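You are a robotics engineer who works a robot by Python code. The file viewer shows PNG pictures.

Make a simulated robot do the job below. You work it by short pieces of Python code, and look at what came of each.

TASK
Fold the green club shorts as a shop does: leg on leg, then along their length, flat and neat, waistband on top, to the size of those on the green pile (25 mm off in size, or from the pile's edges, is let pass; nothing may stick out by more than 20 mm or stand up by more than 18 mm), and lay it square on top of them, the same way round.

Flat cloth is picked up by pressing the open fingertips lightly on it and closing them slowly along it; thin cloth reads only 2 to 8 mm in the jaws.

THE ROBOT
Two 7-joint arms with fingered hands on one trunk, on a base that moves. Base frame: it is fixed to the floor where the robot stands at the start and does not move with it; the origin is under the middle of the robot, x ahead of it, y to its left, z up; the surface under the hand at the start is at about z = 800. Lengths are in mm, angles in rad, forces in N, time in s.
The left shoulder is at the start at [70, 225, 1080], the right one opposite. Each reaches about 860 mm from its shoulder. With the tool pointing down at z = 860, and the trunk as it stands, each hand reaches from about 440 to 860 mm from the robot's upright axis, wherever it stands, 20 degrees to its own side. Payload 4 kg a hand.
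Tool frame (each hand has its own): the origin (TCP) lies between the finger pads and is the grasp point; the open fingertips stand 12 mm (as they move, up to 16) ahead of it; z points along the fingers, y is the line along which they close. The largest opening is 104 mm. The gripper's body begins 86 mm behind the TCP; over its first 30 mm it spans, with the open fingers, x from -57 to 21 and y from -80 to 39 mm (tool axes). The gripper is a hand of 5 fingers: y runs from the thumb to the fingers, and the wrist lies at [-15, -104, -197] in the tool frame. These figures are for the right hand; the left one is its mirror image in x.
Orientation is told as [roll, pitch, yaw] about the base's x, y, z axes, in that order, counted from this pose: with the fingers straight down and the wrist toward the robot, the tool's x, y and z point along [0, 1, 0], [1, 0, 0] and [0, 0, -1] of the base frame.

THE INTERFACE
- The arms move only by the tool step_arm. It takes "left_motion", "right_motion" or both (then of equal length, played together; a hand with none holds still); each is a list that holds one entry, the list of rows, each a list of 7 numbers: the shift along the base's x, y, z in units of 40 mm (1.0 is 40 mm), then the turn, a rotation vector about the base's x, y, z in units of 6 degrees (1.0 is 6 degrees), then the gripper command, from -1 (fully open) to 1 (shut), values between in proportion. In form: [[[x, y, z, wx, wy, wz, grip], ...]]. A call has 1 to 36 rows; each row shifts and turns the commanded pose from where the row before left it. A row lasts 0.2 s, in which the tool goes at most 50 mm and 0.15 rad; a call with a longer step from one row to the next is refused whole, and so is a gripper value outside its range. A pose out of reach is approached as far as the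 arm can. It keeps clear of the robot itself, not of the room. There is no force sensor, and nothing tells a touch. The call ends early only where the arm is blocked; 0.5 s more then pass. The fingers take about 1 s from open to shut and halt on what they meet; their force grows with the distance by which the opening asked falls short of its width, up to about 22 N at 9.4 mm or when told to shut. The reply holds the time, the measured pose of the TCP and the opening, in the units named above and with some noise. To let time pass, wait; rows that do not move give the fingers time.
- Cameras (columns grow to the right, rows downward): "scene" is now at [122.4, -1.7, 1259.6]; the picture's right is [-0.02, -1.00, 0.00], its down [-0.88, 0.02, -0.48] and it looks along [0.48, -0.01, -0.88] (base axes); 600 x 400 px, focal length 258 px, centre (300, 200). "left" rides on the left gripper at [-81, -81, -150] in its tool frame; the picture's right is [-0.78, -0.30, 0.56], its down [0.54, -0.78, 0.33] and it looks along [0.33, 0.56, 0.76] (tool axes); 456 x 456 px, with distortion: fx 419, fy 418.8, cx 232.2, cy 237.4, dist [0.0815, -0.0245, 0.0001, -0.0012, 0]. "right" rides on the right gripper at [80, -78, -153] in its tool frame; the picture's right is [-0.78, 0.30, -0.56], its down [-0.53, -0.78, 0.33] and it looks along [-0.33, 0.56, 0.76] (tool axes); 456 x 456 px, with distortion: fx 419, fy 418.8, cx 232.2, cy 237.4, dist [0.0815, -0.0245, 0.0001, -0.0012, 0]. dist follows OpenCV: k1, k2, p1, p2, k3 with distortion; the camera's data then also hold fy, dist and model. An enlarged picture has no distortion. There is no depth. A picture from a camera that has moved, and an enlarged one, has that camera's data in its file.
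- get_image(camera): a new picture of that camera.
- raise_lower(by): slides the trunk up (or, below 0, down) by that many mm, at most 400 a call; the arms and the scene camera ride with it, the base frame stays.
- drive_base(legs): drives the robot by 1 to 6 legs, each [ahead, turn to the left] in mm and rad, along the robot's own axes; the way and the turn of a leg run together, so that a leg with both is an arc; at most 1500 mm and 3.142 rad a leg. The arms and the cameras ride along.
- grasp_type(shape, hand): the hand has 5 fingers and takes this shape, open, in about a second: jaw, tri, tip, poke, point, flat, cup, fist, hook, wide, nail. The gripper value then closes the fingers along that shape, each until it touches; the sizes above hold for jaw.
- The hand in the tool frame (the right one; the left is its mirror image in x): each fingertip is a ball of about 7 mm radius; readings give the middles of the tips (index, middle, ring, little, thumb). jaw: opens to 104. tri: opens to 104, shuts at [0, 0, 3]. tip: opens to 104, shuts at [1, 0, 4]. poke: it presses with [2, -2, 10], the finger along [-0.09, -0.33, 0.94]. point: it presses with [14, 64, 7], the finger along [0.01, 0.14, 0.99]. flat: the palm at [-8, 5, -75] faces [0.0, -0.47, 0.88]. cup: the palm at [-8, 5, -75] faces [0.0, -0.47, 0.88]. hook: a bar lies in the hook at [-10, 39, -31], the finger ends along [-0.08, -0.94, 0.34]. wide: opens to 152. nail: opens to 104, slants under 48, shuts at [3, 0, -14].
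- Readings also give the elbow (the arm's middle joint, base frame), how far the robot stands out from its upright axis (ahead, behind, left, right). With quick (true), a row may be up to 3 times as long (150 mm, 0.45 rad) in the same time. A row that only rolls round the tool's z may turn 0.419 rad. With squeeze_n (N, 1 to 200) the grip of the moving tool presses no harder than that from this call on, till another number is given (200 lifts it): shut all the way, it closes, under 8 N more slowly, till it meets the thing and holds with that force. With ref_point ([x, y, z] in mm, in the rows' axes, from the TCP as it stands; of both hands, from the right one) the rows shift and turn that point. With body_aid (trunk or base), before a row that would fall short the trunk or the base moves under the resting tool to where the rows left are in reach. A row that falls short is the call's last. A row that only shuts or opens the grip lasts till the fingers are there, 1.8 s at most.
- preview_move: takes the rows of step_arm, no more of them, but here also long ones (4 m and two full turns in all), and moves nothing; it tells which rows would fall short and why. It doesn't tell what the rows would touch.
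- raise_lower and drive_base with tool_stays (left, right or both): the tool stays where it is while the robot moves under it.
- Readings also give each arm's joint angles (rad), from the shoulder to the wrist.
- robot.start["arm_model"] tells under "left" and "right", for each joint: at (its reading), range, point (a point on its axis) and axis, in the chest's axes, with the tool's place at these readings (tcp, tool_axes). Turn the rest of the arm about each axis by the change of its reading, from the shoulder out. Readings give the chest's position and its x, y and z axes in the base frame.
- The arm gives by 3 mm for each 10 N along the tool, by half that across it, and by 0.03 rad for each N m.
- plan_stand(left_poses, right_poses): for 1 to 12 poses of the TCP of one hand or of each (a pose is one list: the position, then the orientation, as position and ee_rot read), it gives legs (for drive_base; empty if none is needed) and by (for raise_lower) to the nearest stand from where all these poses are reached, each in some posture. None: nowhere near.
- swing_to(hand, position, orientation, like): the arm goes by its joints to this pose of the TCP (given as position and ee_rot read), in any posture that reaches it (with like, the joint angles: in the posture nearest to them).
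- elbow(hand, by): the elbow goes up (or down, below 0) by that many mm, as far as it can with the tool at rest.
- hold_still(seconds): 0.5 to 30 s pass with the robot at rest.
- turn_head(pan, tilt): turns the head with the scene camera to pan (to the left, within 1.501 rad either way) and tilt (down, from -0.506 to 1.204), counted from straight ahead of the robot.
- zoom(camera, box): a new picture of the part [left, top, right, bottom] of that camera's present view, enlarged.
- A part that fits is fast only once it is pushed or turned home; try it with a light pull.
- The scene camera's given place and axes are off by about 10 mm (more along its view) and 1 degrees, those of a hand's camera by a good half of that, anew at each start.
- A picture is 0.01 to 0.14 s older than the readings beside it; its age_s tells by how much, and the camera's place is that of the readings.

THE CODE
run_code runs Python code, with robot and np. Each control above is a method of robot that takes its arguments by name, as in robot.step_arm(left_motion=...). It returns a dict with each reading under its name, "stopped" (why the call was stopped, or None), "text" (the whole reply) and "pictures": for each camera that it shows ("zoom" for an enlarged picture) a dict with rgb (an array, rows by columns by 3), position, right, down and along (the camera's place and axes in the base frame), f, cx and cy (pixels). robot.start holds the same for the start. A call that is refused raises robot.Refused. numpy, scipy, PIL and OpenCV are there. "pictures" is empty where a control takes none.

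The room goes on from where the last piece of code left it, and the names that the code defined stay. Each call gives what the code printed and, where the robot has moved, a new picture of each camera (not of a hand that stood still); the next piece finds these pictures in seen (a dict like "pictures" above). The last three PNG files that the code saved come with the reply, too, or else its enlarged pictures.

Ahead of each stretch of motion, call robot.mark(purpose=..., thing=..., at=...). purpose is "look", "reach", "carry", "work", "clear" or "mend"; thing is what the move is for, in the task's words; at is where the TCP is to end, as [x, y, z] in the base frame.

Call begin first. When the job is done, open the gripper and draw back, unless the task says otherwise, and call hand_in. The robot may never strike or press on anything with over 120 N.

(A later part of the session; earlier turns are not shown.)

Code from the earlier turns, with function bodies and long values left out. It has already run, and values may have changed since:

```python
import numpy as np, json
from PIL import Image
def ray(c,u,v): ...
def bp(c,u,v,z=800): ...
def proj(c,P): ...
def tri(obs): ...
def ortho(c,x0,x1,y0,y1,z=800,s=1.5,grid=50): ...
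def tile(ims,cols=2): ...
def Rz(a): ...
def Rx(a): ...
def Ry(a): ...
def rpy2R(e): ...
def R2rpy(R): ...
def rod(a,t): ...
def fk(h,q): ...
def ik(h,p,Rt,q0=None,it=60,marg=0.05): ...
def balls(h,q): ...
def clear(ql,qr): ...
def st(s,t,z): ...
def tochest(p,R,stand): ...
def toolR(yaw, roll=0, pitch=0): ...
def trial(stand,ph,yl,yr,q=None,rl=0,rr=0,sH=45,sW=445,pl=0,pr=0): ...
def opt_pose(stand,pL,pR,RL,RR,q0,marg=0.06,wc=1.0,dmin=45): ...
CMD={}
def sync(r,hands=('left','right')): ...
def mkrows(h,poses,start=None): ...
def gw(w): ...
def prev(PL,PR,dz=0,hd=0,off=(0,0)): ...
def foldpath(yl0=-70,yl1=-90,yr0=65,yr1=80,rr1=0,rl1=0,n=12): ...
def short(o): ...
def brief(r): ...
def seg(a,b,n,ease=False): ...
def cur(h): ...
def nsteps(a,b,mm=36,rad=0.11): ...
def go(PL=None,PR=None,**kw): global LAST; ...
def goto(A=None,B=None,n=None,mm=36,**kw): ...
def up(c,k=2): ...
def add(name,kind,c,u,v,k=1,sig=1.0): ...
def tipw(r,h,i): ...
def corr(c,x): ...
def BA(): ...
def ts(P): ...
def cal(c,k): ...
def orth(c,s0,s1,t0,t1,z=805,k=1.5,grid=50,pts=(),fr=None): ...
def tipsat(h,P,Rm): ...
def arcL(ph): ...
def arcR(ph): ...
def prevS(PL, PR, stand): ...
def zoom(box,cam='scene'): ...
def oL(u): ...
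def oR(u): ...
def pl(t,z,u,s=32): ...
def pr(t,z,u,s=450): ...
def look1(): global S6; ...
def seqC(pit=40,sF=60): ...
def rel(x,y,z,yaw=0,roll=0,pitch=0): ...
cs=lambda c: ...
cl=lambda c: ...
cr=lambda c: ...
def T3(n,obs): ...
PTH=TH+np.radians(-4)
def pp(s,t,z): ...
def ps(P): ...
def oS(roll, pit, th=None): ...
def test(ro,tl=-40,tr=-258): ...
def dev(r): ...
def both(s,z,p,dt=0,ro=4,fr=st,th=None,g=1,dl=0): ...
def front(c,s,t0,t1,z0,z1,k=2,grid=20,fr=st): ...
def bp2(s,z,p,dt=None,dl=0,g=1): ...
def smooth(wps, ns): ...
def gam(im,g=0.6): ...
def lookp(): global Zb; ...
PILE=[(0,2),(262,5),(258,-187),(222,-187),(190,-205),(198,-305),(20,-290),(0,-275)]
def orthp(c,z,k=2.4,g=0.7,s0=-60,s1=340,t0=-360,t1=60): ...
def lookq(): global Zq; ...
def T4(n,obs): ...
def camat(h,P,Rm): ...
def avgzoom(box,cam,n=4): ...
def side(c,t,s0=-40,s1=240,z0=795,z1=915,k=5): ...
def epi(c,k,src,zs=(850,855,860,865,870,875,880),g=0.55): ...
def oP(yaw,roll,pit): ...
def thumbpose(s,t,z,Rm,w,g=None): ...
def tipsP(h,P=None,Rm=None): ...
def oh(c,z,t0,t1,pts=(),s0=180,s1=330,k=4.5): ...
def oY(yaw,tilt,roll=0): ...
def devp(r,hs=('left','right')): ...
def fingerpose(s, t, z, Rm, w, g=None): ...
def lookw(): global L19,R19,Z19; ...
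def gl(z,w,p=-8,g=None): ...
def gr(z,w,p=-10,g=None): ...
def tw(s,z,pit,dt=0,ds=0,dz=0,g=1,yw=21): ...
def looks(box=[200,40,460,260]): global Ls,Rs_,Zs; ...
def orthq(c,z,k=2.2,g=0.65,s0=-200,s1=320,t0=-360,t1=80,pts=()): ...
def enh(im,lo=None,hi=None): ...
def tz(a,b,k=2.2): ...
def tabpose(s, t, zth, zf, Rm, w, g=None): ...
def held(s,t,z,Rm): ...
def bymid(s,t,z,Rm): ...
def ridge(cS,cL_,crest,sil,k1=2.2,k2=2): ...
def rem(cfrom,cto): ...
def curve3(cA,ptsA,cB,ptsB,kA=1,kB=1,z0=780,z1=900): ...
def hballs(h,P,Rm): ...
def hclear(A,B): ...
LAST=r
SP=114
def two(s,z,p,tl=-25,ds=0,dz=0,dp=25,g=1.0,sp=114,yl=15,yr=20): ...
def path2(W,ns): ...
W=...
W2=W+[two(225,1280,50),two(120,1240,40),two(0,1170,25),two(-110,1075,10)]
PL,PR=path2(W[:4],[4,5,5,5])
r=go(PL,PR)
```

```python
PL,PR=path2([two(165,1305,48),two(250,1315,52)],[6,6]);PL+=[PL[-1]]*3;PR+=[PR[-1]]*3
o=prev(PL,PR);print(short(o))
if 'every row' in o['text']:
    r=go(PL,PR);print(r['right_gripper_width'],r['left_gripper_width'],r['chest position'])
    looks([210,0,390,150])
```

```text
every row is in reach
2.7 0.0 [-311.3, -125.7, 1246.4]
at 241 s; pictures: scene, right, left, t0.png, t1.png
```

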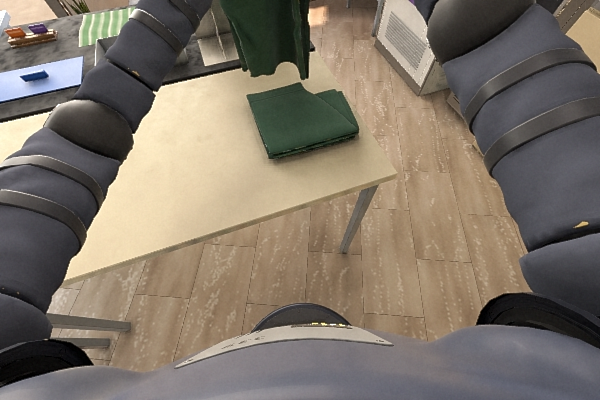

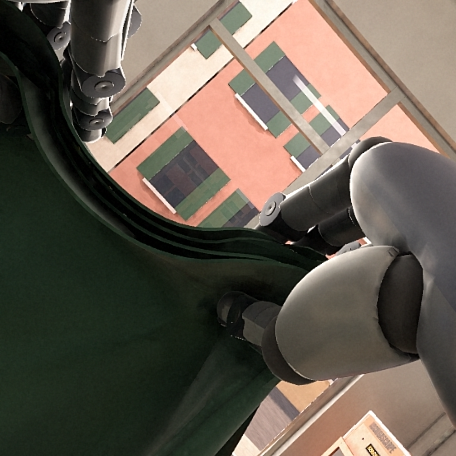

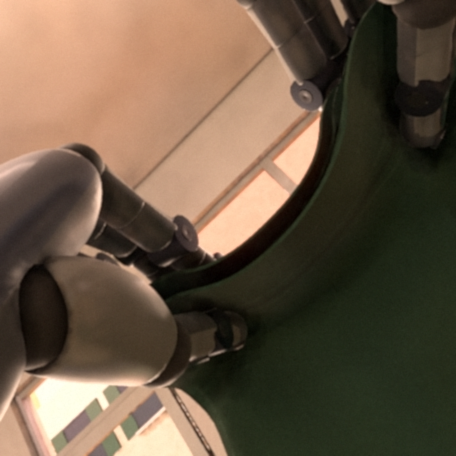

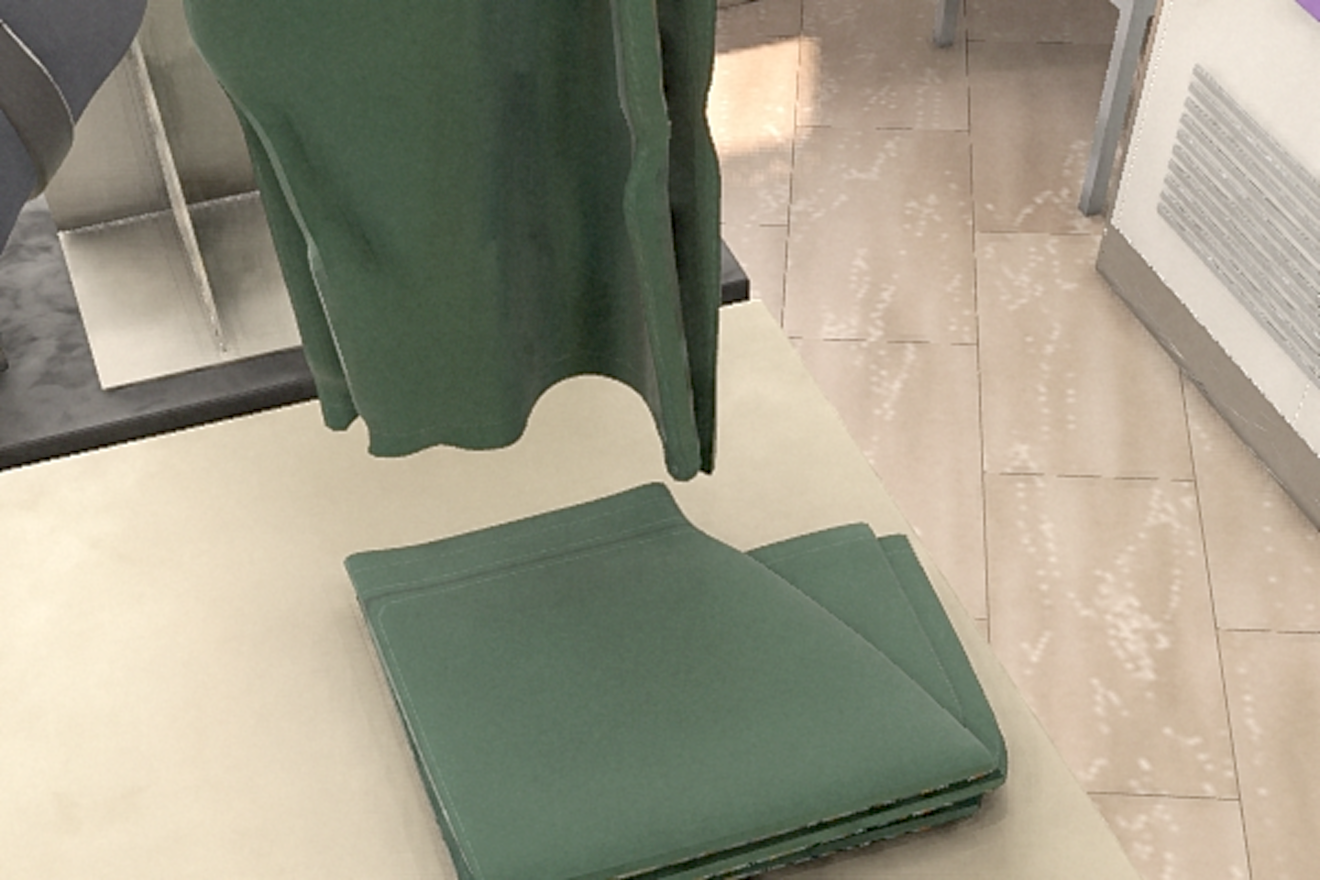

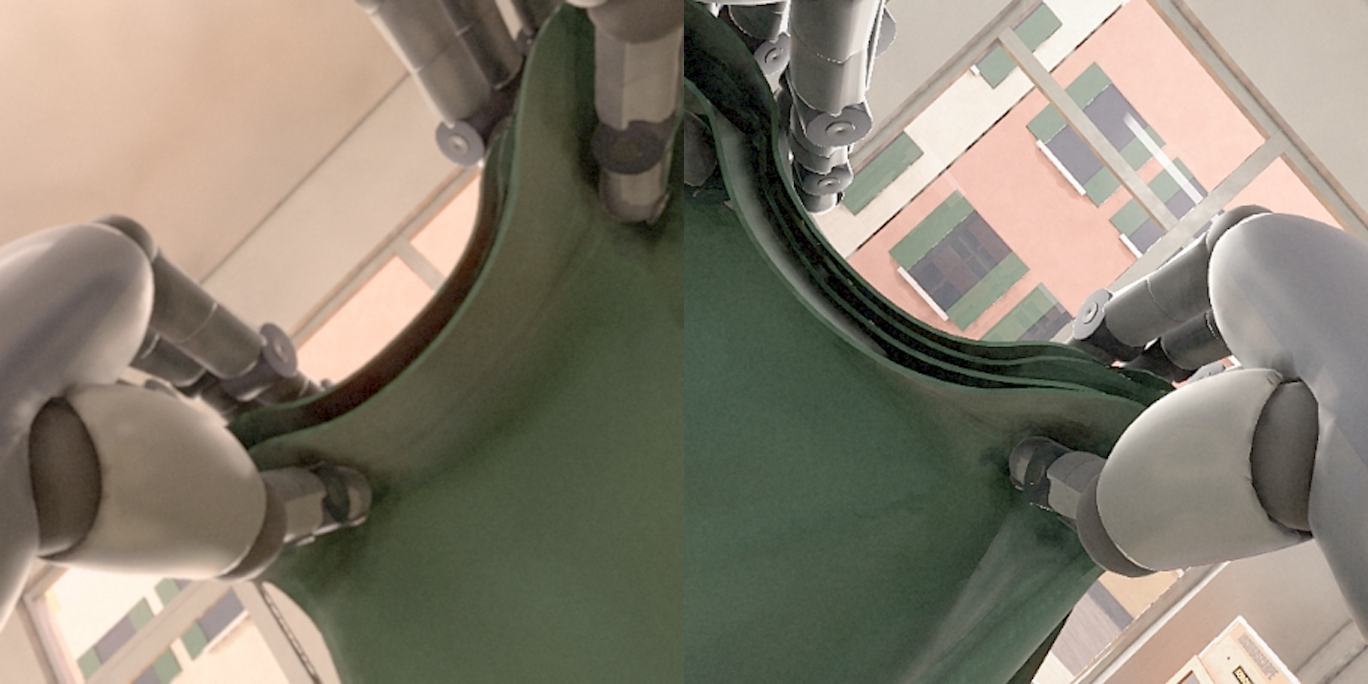

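```python
def pair(s,t,z,p,tilt=0,yaw=0,dp=25,sp=114,g=1.0,yl=15,yr=20):
    # s,t,z: right pinch; tilt: left end up; yaw: left end farther
    D=Rz(PTH)@Rz(np.radians(-yaw))@Rx(np.radians(tilt))@Rz(-PTH)
    PRp=pp(s,t,z);e=pp(0,sp,0)-pp(0,0,0)
    return (PRp+D@e,D@oP(-yl,-5,p+dp),g),(PRp,D@oP(yr,5,p),g)
x0,y0,h0=LAST['robot x, y, heading'];zc=LAST['chest position'][2]
T1=pair(262,-245,1328,45,13,13);print(ps(T1[0][0]))
WW=[T1,pair(235,-243,1295,45,13,13),pair(170,-215,1250,42,10,10),pair(80,-175,1205,35,5,5),pair(-20,-145,1150,22),pair(-110,-139,1075,10)]
for fw in (0,65,110):
    stand=(x0+fw*np.cos(h0),y0+fw*np.sin(h0),h0,zc)
    print(fw,short(prevS([w[0] for w in WW],[w[1] for w in WW],stand))[:500])
cS=cs(Zs)
for n,p in (('right corner',(683,478)),('inner right',(707,474)),('apex',(590,374)),('left outer',(372,453)),('left inner',(328,428)),('mid',(500,447))):
    print(n,[np.round(ps(bp(cS,p[0]/2.2,p[1]/2.2,z)))[:2] for z in (855,870,885)])
```

```text
[ 286.98715537 -136.76873936 1353.6444202 ]
0 left hand would fall short: row 1 (row 1: the arm is stretched; short by 19.0 mm and 0.052 rad; another posture of the arm reaches the last pose; with body_aid the robot 
right hand would fall short: row 1 (row 1: the arm is stretched; short by 48.0 mm and 0.14 rad; another posture of the arm reaches the last pose; with body_aid the robot 
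65 every row is in reach
110 every row is in reach
right corner [array([ 248., -191.]), array([ 229., -184.]), array([ 210., -178.])]
inner right [array([ 247., -205.]), array([ 228., -198.]), array([ 209., -191.])]
apex [array([ 359., -171.]), array([ 337., -165.]), array([ 315., -159.])]
left outer [array([333., -29.]), array([312., -26.]), array([290., -24.])]
left inner [array([364., -10.]), array([342.,  -8.]), array([320.,  -6.])]
mid [array([ 312., -101.]), array([291., -96.]), array([270., -92.])]
at 245 s; pictures: scene
```

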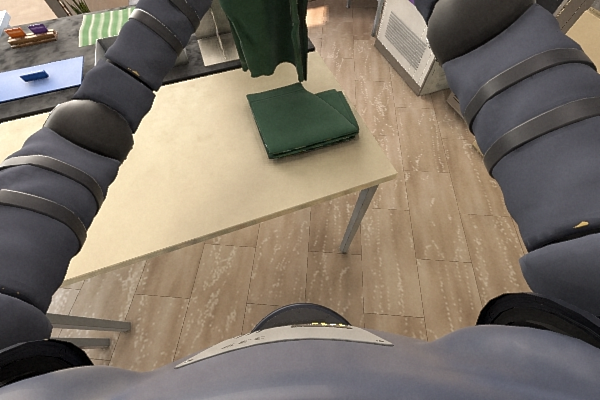

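```python
r=robot.drive_base(legs=[[65,0]],tool_stays='both');LAST=r;print(r['stopped'],r['clock'],r['robot x, y, heading']);sync(r)
PL,PR=path2([T1],[10]);PL=seg(cur('left'),T1[0],10,True)+[T1[0]]*3;PR=seg(cur('right'),T1[1],10,True)+[T1[1]]*3
o=prev(PL,PR);print(short(o))
if 'every row' in o['text']:
    r=go(PL,PR);print(r['right_gripper_width'],r['left_gripper_width'],r['chest position'])
    looks([210,0,390,150])
```

```text
None 249.2 [-258.5, -160.3, -0.588]
every row is in reach
2.7 0.0 [-258.2, -161.4, 1245.0]
at 253 s; pictures: scene, right, left, t0.png, t1.png
```

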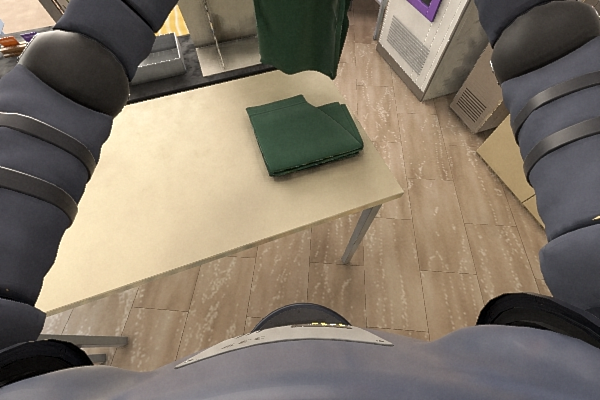

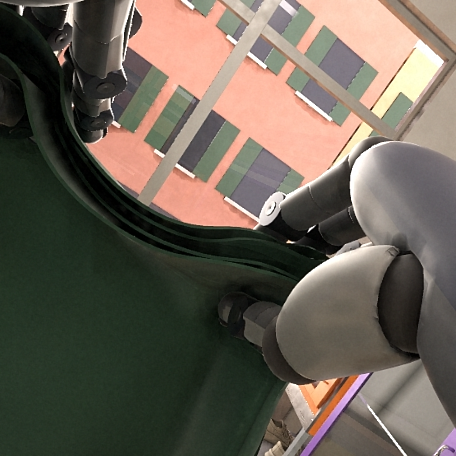

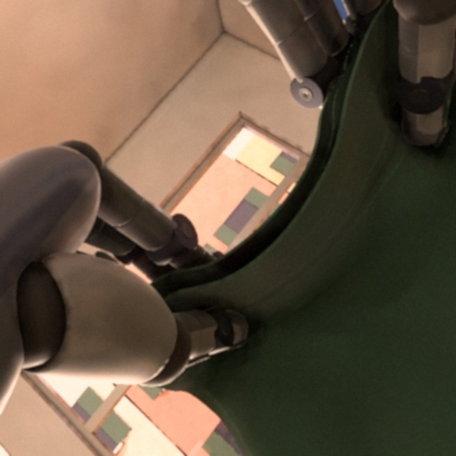

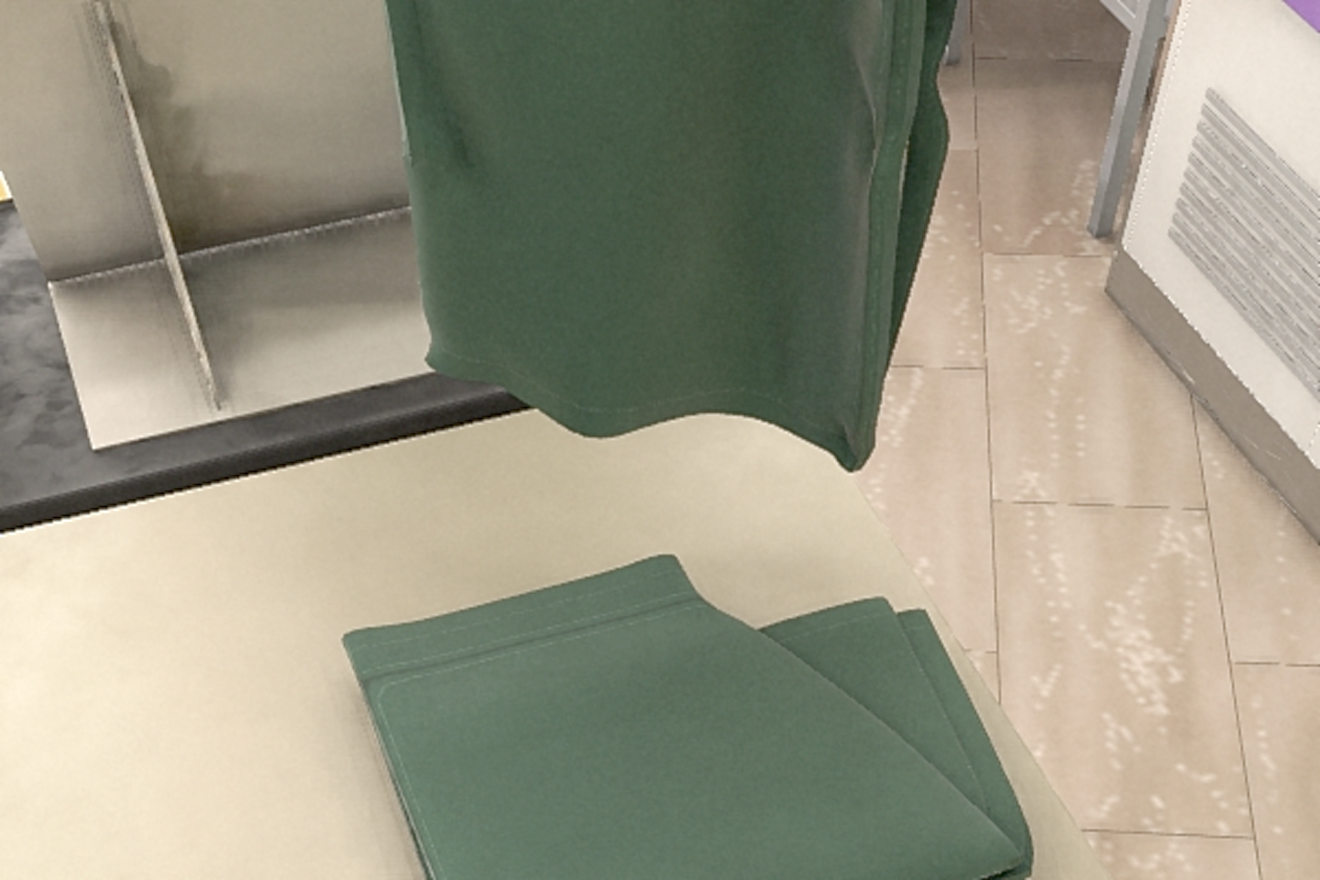

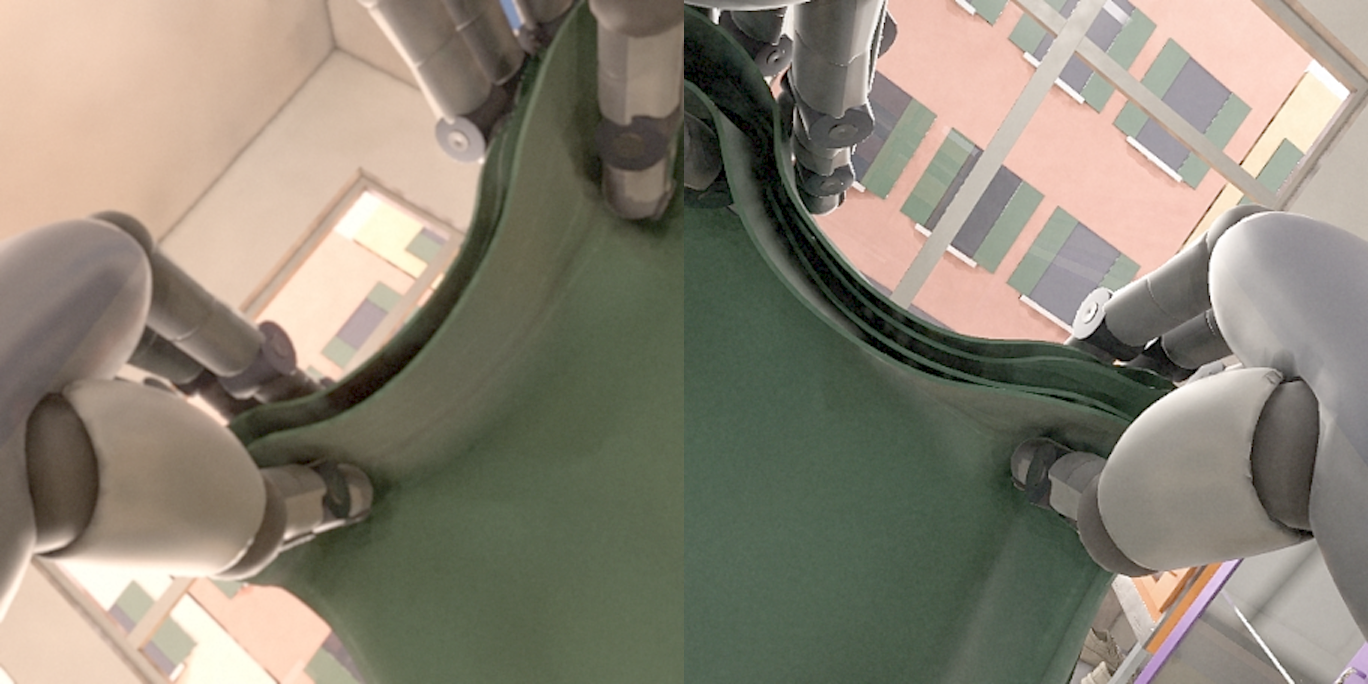

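```python
Zs=avgzoom([250,0,370,100],'scene',4);Image.fromarray(gam(up(Zs,2),0.55)).save('t0.png')
Z0=zoom([210,0,390,150]);cS=cs(Z0)
PRp=np.array(LAST['right_position']);PLp=np.array(LAST['left_position'])
for n,p,O,d in (('right corner',(853,470),PRp,465),('apex',(710,413),PRp,440),('mid',(600,437),PRp,435),('left outer',(428,362),PLp,434)):
    print(n,[(z,np.round(ps(bp(cS,p[0]/2.2,p[1]/2.2,z)))[:2].tolist(),int(np.linalg.norm(bp(cS,p[0]/2.2,p[1]/2.2,z)-O)-d)) for z in (860,875,890,905,920,935)])
```

```text
right corner [(860, [274.0, -297.0], 6), (875, [256.0, -288.0], -9), (890, [237.0, -278.0], -25), (905, [219.0, -269.0], -39), (920, [201.0, -260.0], -52), (935, [182.0, -250.0], -64)]
apex [(860, [351.0, -239.0], 36), (875, [330.0, -231.0], 18), (890, [310.0, -223.0], 1), (905, [289.0, -215.0], -15), (920, [269.0, -208.0], -30), (935, [248.0, -200.0], -44)]
mid [(860, [353.0, -172.0], 47), (875, [332.0, -166.0], 30), (890, [312.0, -160.0], 13), (905, [291.0, -154.0], -1), (920, [271.0, -148.0], -15), (935, [250.0, -142.0], -28)]
left outer [(860, [456.0, -97.0], 89), (875, [433.0, -93.0], 68), (890, [410.0, -89.0], 47), (905, [386.0, -85.0], 28), (920, [363.0, -81.0], 9), (935, [340.0, -77.0], -7)]
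at 255 s; pictures: t0.png
```

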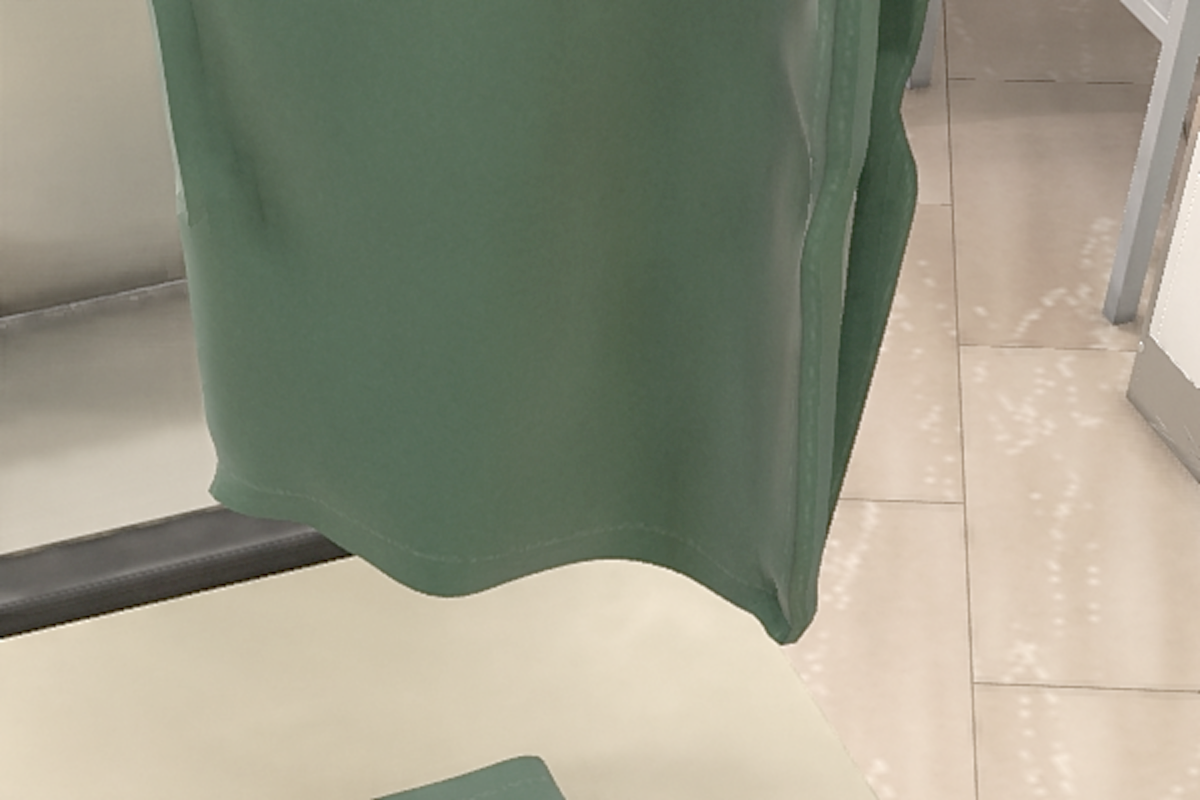

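```python
robot.mark(purpose='carry',thing='green shorts: lay the legs on the green pile',at=[float(v) for v in pp(-110,-82,1075)])
W=[pair(238,-257,1309,45,13,11),pair(178,-243,1280,42,11,9),pair(115,-218,1254,38,9,7)]
PL,PR=path2(W,[3,4,4])
o=prev(PL,PR);print(short(o))
if 'every row' in o['text']:
    r=go(PL,PR);print(r['right_gripper_width'],r['left_gripper_width'],r['chest position'])
    Zs=zoom([230,30,395,140]);Image.fromarray(gam(up(Zs,2.2),0.55)).save('t0.png')
```

```text
every row is in reach
2.7 0.0 [-258.0, -161.8, 1245.4]
at 258 s; pictures: scene, right, left, t0.png
```

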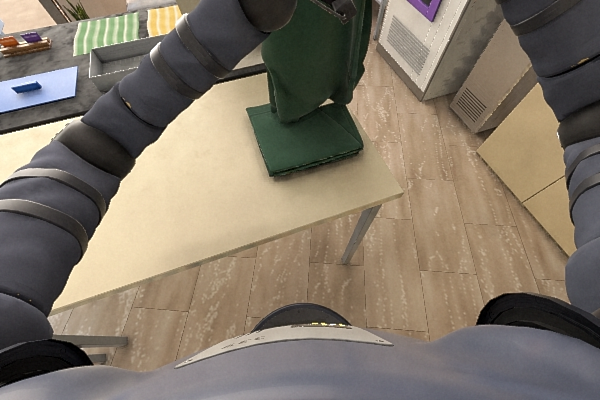

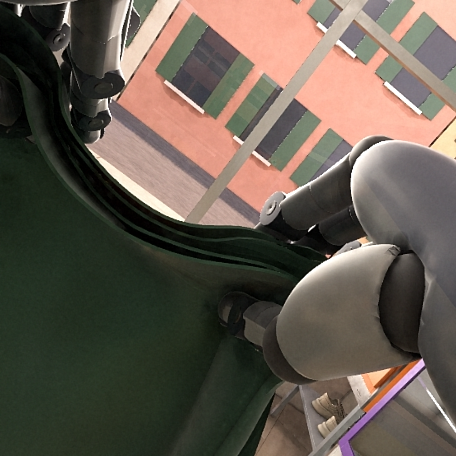

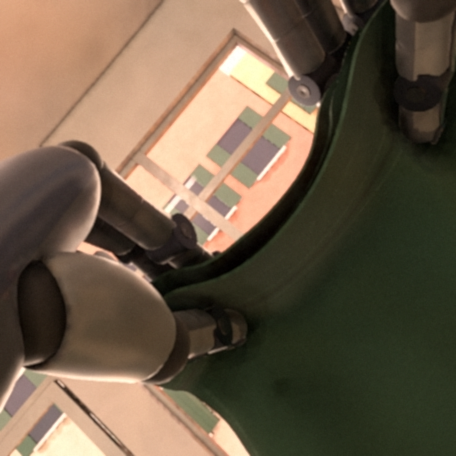

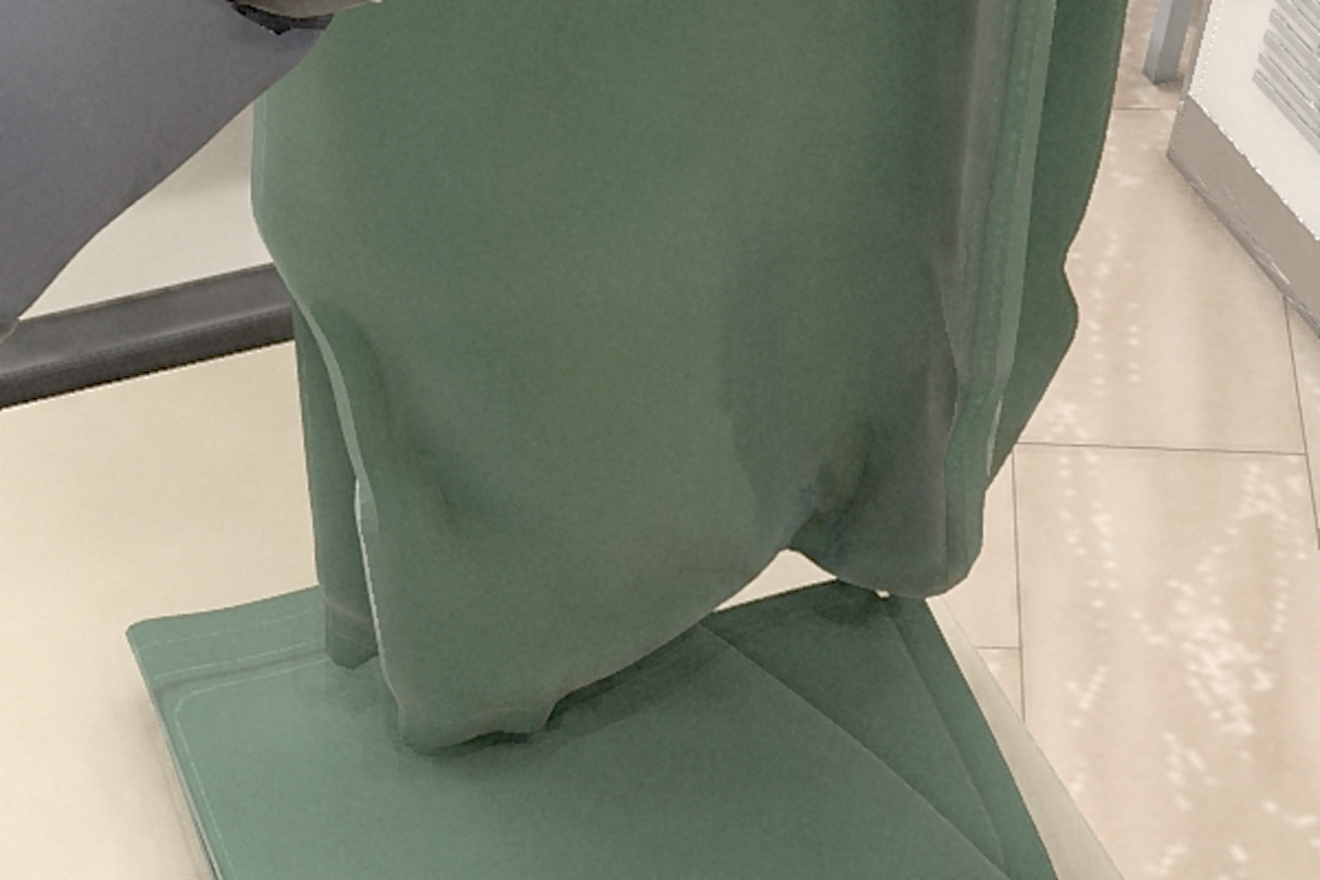

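```python
robot.mark(purpose='mend',thing='green shorts: lay the legs on the green pile',at=[float(v) for v in pp(-110,-82,1075)])
W=[pair(150,-232,1308,41,13,10),pair(215,-250,1332,44,15,14),pair(256,-256,1328,45,15,15)]
PL,PR=path2(W,[4,4,4]);PL+=[PL[-1]]*4;PR+=[PR[-1]]*4
o=prev(PL,PR);print(short(o))
if 'every row' in o['text']:
    r=go(PL,PR);print(r['right_gripper_width'],r['left_gripper_width'],r['chest position'])
    Zs=zoom([230,0,395,110]);Image.fromarray(gam(up(Zs,2.2),0.55)).save('t0.png')
```

```text
every row is in reach
2.7 0.0 [-258.0, -161.4, 1244.6]
at 261 s; pictures: scene, right, left, t0.png
```

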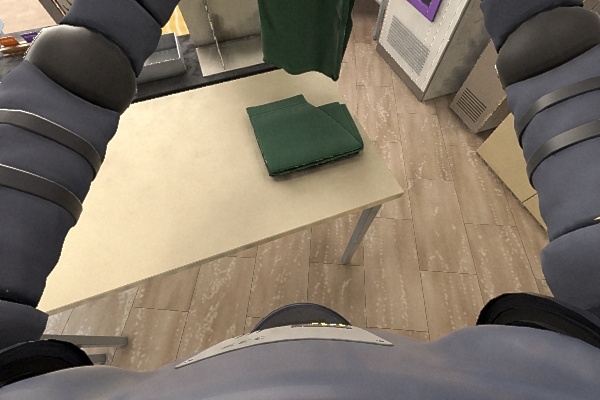

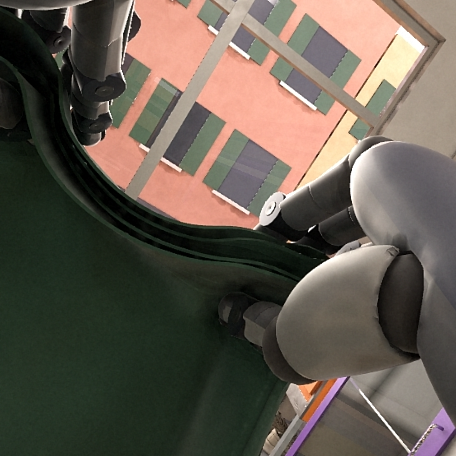

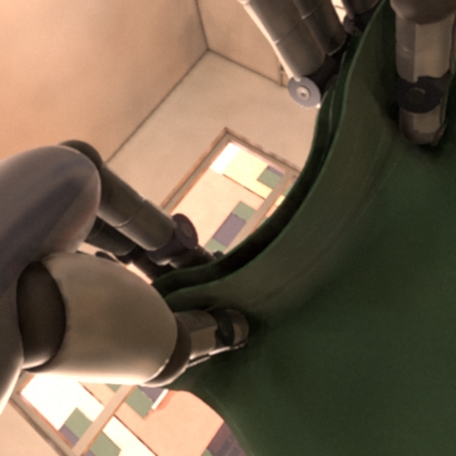

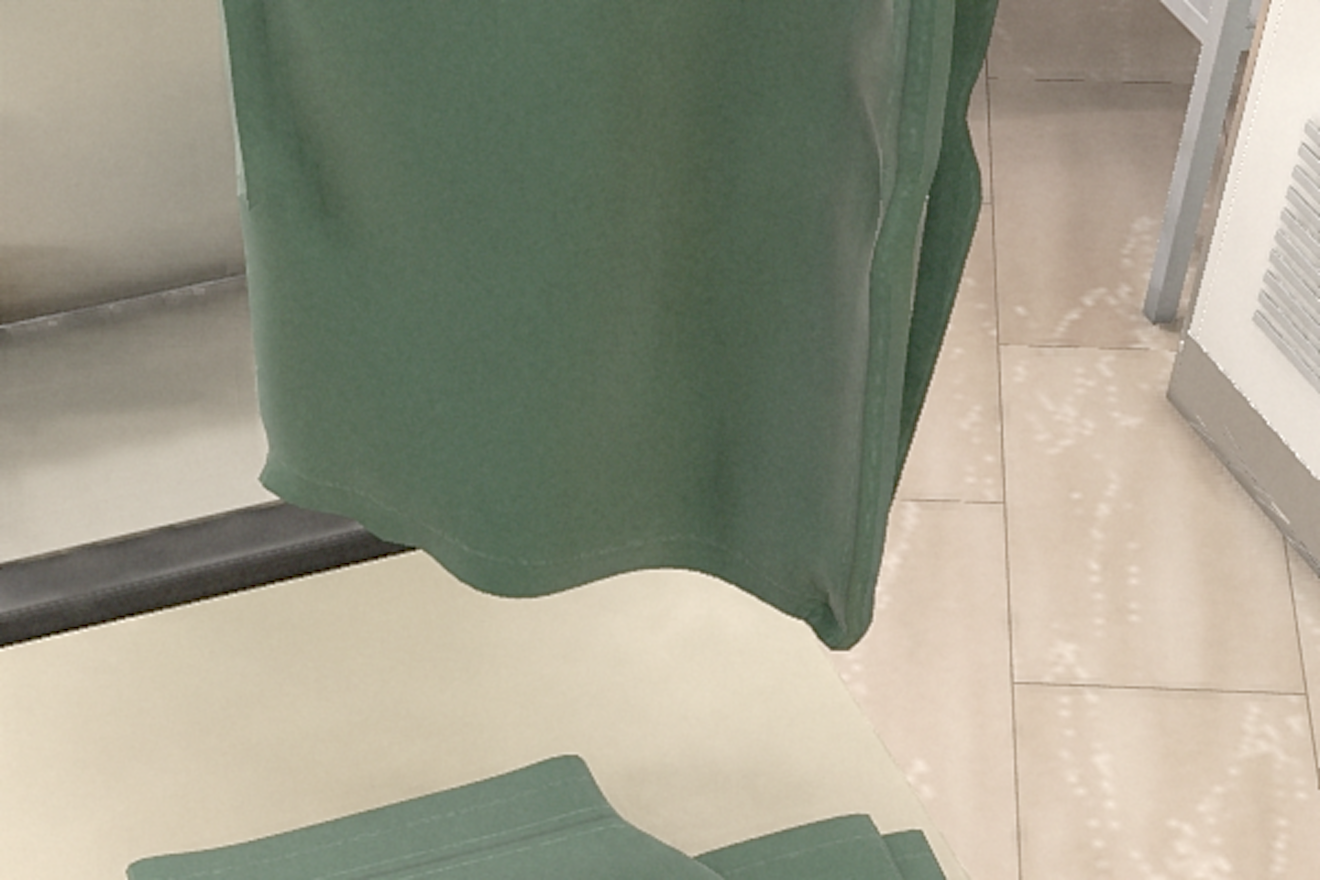

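```python
robot.mark(purpose='carry',thing='green shorts: lay the legs on the green pile',at=[float(v) for v in pp(-110,-82,1075)])
W=[pair(244,-254,1304,45,15,15),pair(208,-228,1270,43,14,14),pair(170,-200,1234,40,12,12)]
PL,PR=path2(W,[3,4,4])
o=prev(PL,PR);print(short(o))
if 'every row' in o['text']:
    r=go(PL,PR);print(r['right_gripper_width'],r['left_gripper_width'],r['chest position'])
    Zs=zoom([230,30,395,140]);Image.fromarray(gam(up(Zs,2.2),0.55)).save('t0.png')
```

```text
every row is in reach
2.7 0.0 [-258.4, -161.2, 1244.2]
at 265 s; pictures: scene, right, left, t0.png
```

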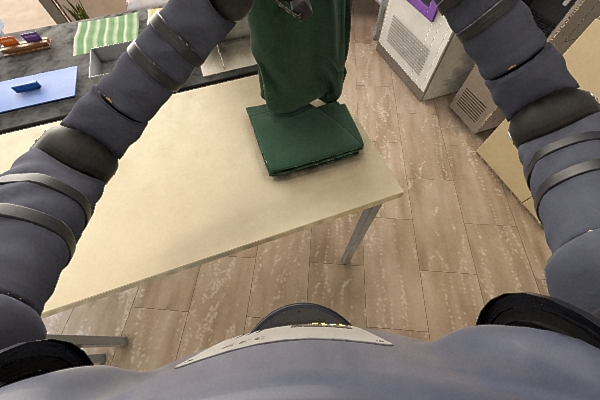

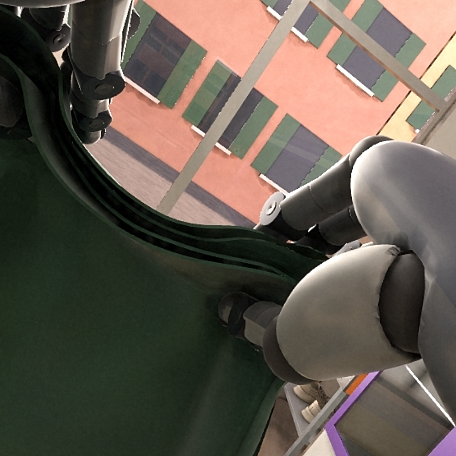

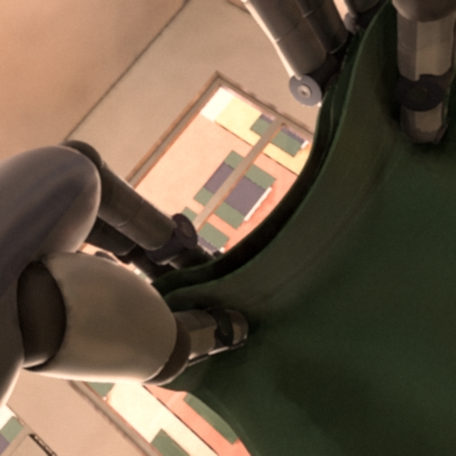

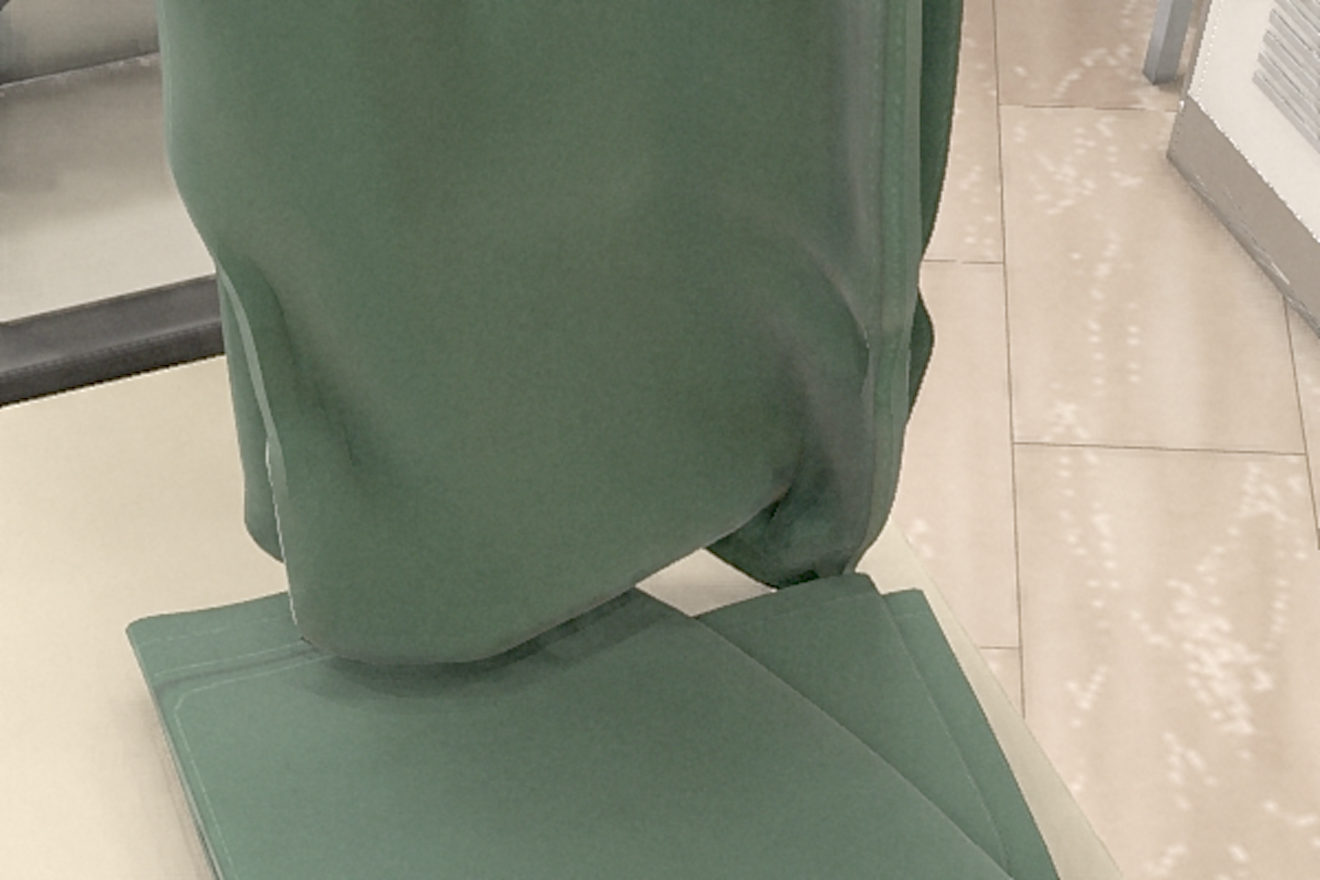

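```python
Za=avgzoom([300,70,360,110],'scene',6);Image.fromarray(gam(up(Za,2.2),0.45)).save('t0.png')
cS=cs(Zs)
for n,p in (('pile hem corner',(866,574)),('pile2 corner',(918,590)),('notch',(700,617)),('left bottom',(302,640)),('mid bottom',(470,660)),('V',(705,547)),('right low',(780,589))):
    print(n,[(z,np.round(ps(bp(cS,p[0]/2.2,p[1]/2.2,z)))[:2].tolist()) for z in (805,825,840,855,880)])
```

```text
pile hem corner [(805, [229.0, -304.0]), (825, [208.0, -292.0]), (840, [193.0, -283.0]), (855, [177.0, -275.0]), (880, [151.0, -260.0])]
pile2 corner [(805, [212.0, -320.0]), (825, [192.0, -308.0]), (840, [177.0, -299.0]), (855, [161.0, -290.0]), (880, [136.0, -275.0])]
notch [(805, [229.0, -227.0]), (825, [209.0, -218.0]), (840, [193.0, -211.0]), (855, [177.0, -204.0]), (880, [151.0, -193.0])]
left bottom [(805, [275.0, -65.0]), (825, [253.0, -61.0]), (840, [236.0, -58.0]), (855, [219.0, -55.0]), (880, [191.0, -50.0])]
mid bottom [(805, [239.0, -128.0]), (825, [218.0, -122.0]), (840, [202.0, -117.0]), (855, [186.0, -113.0]), (880, [159.0, -105.0])]
V [(805, [269.0, -245.0]), (825, [247.0, -235.0]), (840, [230.0, -228.0]), (855, [214.0, -221.0]), (880, [186.0, -209.0])]
right low [(805, [233.0, -266.0]), (825, [212.0, -255.0]), (840, [197.0, -247.0]), (855, [181.0, -240.0]), (880, [155.0, -227.0])]
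at 266 s; pictures: t0.png
```

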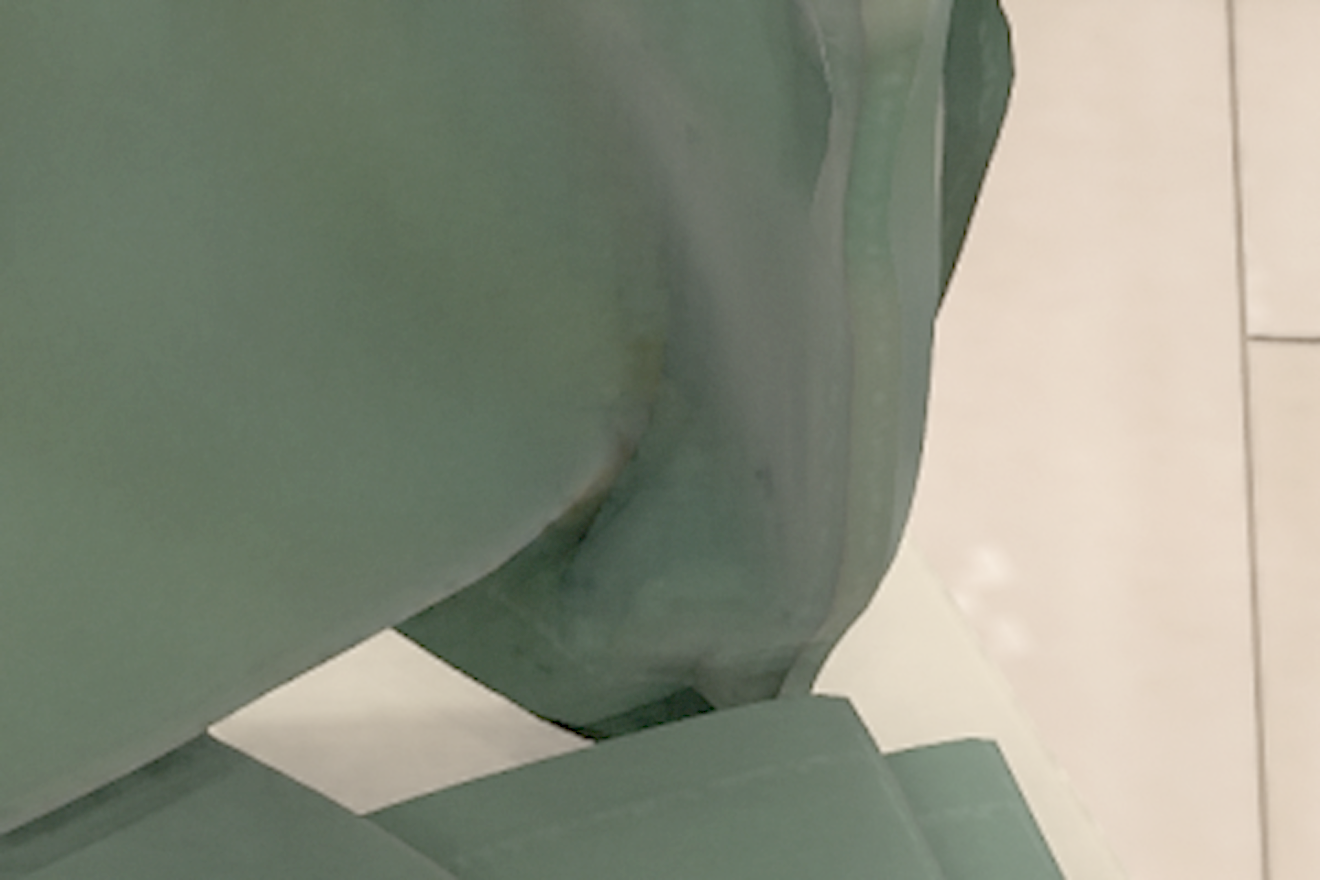

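```python
robot.mark(purpose='mend',thing='green shorts: lay the legs on the green pile',at=[float(v) for v in pp(180,-210,1340)])
W=[pair(200,-228,1285,42,14,15),pair(196,-252,1328,43,15,20),pair(180,-262,1332,43,15,23)]
PL,PR=path2(W,[4,4,3]);PL+=[PL[-1]]*4;PR+=[PR[-1]]*4
o=prev(PL,PR);print(short(o))
def hemfit(cS,pts,k=2.2):
    PRp=np.array(LAST['right_position']);PLp=np.array(LAST['left_position'])
    for n,p,h,d in pts:
        O=PRp if h=='r' else PLp
        zs=np.arange(830,960);e=[abs(np.linalg.norm(bp(cS,p[0]/k,p[1]/k,z)-O)-d) for z in zs];z=zs[int(np.argmin(e))]
        print(n,np.round(ps(bp(cS,p[0]/k,p[1]/k,z))))
if 'every row' in o['text']:
    r=go(PL,PR);print(r['right_gripper_width'],r['left_gripper_width'],r['chest position'])
    Zs=zoom([230,30,395,140]);Image.fromarray(gam(up(Zs,2.2),0.55)).save('t0.png')
```

```text
every row is in reach
2.7 0.0 [-258.4, -161.4, 1245.5]
at 269 s; pictures: scene, right, left, t0.png
```

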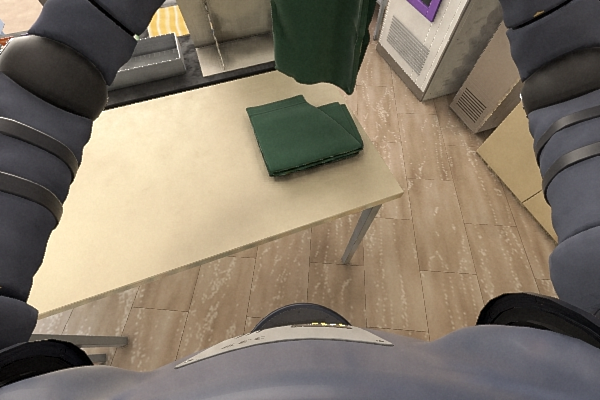

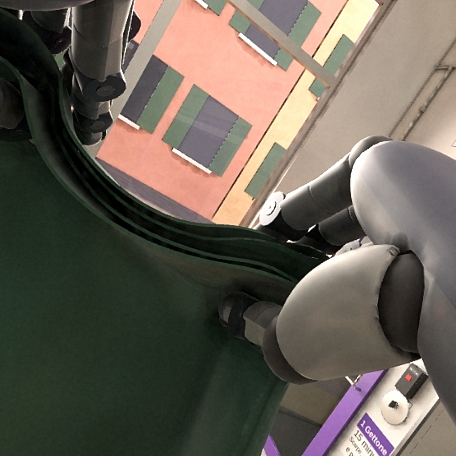

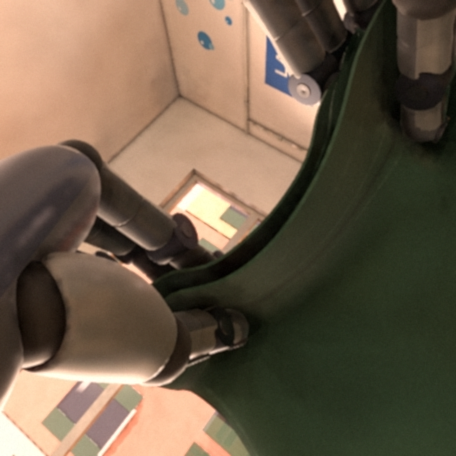

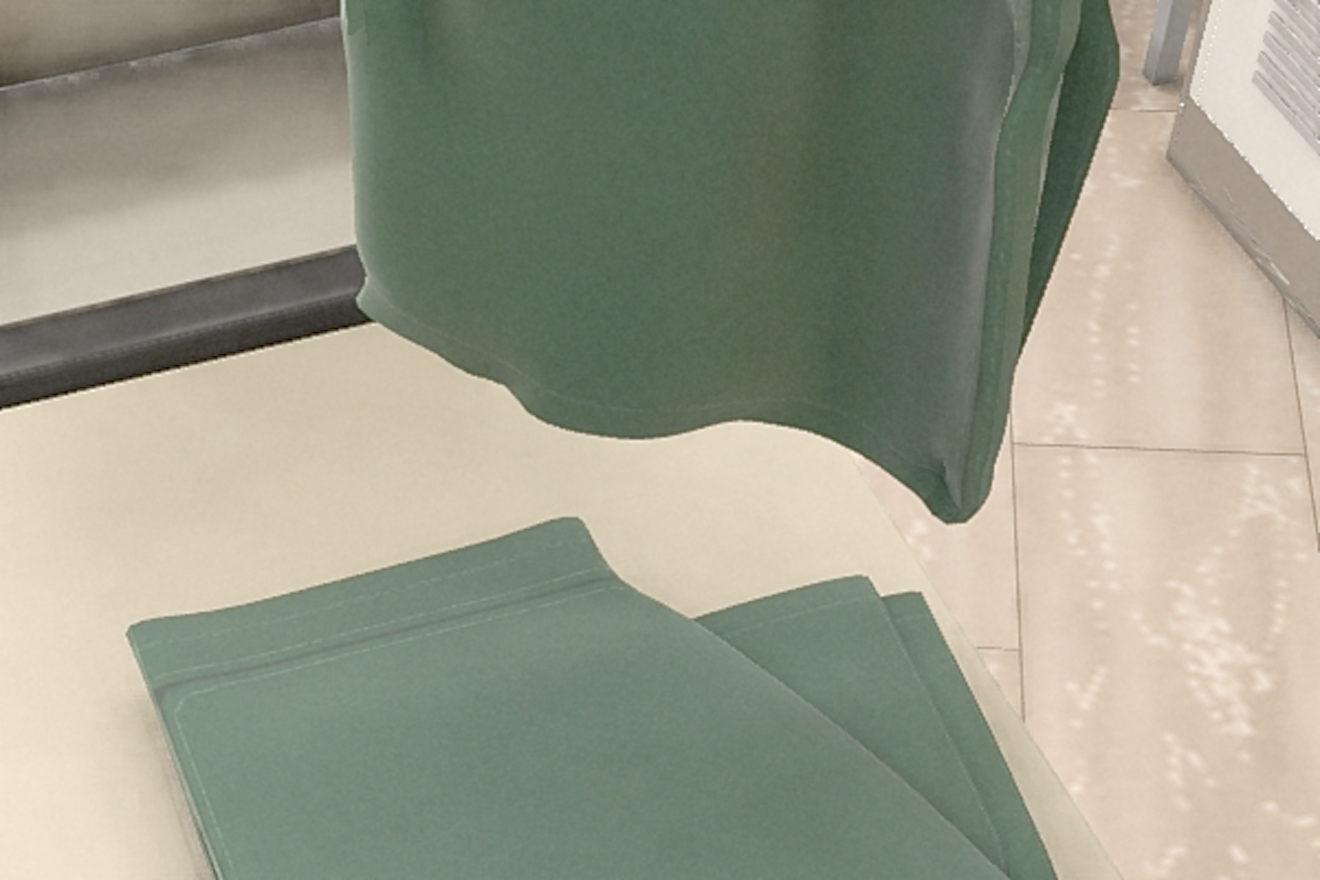

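```python
Zs=zoom([230,30,395,140]);cS=cs(Zs)
Za=avgzoom([315,70,375,110],'scene',4);Image.fromarray(gam(up(Za,2.2),0.5)).save('t0.png')
hemfit(cS,[('right',(958,522),'r',465),('right',(958,522),'r',455),('right',(958,522),'r',475),('apex',(750,421),'r',440),('mid',(630,438),'r',435),('left',(360,305),'l',434)])
# pile corners from the two stands
print(ps(cS['position']))
for n,p in (('pile hem corner',(866,575)),('pile2 corner',(919,592))):
    print(n,[(z,np.round(ps(bp(cS,p[0]/2.2,p[1]/2.2,z)))[:2].tolist()) for z in (825,833,841,849)])
print(PILE)
```

```text
right [ 176. -312.  871.]
right [ 166. -306.  880.]
right [ 187. -318.  861.]
apex [ 230. -244.  896.]
mid [ 224. -192.  906.]
left [ 294. -109.  936.]
[-413.78235132   53.2940862  1421.43418148]
pile hem corner [(825, [209.0, -293.0]), (833, [201.0, -288.0]), (841, [192.0, -283.0]), (849, [184.0, -279.0])]
pile2 corner [(825, [192.0, -309.0]), (833, [184.0, -304.0]), (841, [176.0, -299.0]), (849, [168.0, -294.0])]
[(0, 2), (262, 5), (258, -187), (222, -187), (190, -205), (198, -305), (20, -290), (0, -275)]
at 273 s; pictures: t0.png
```

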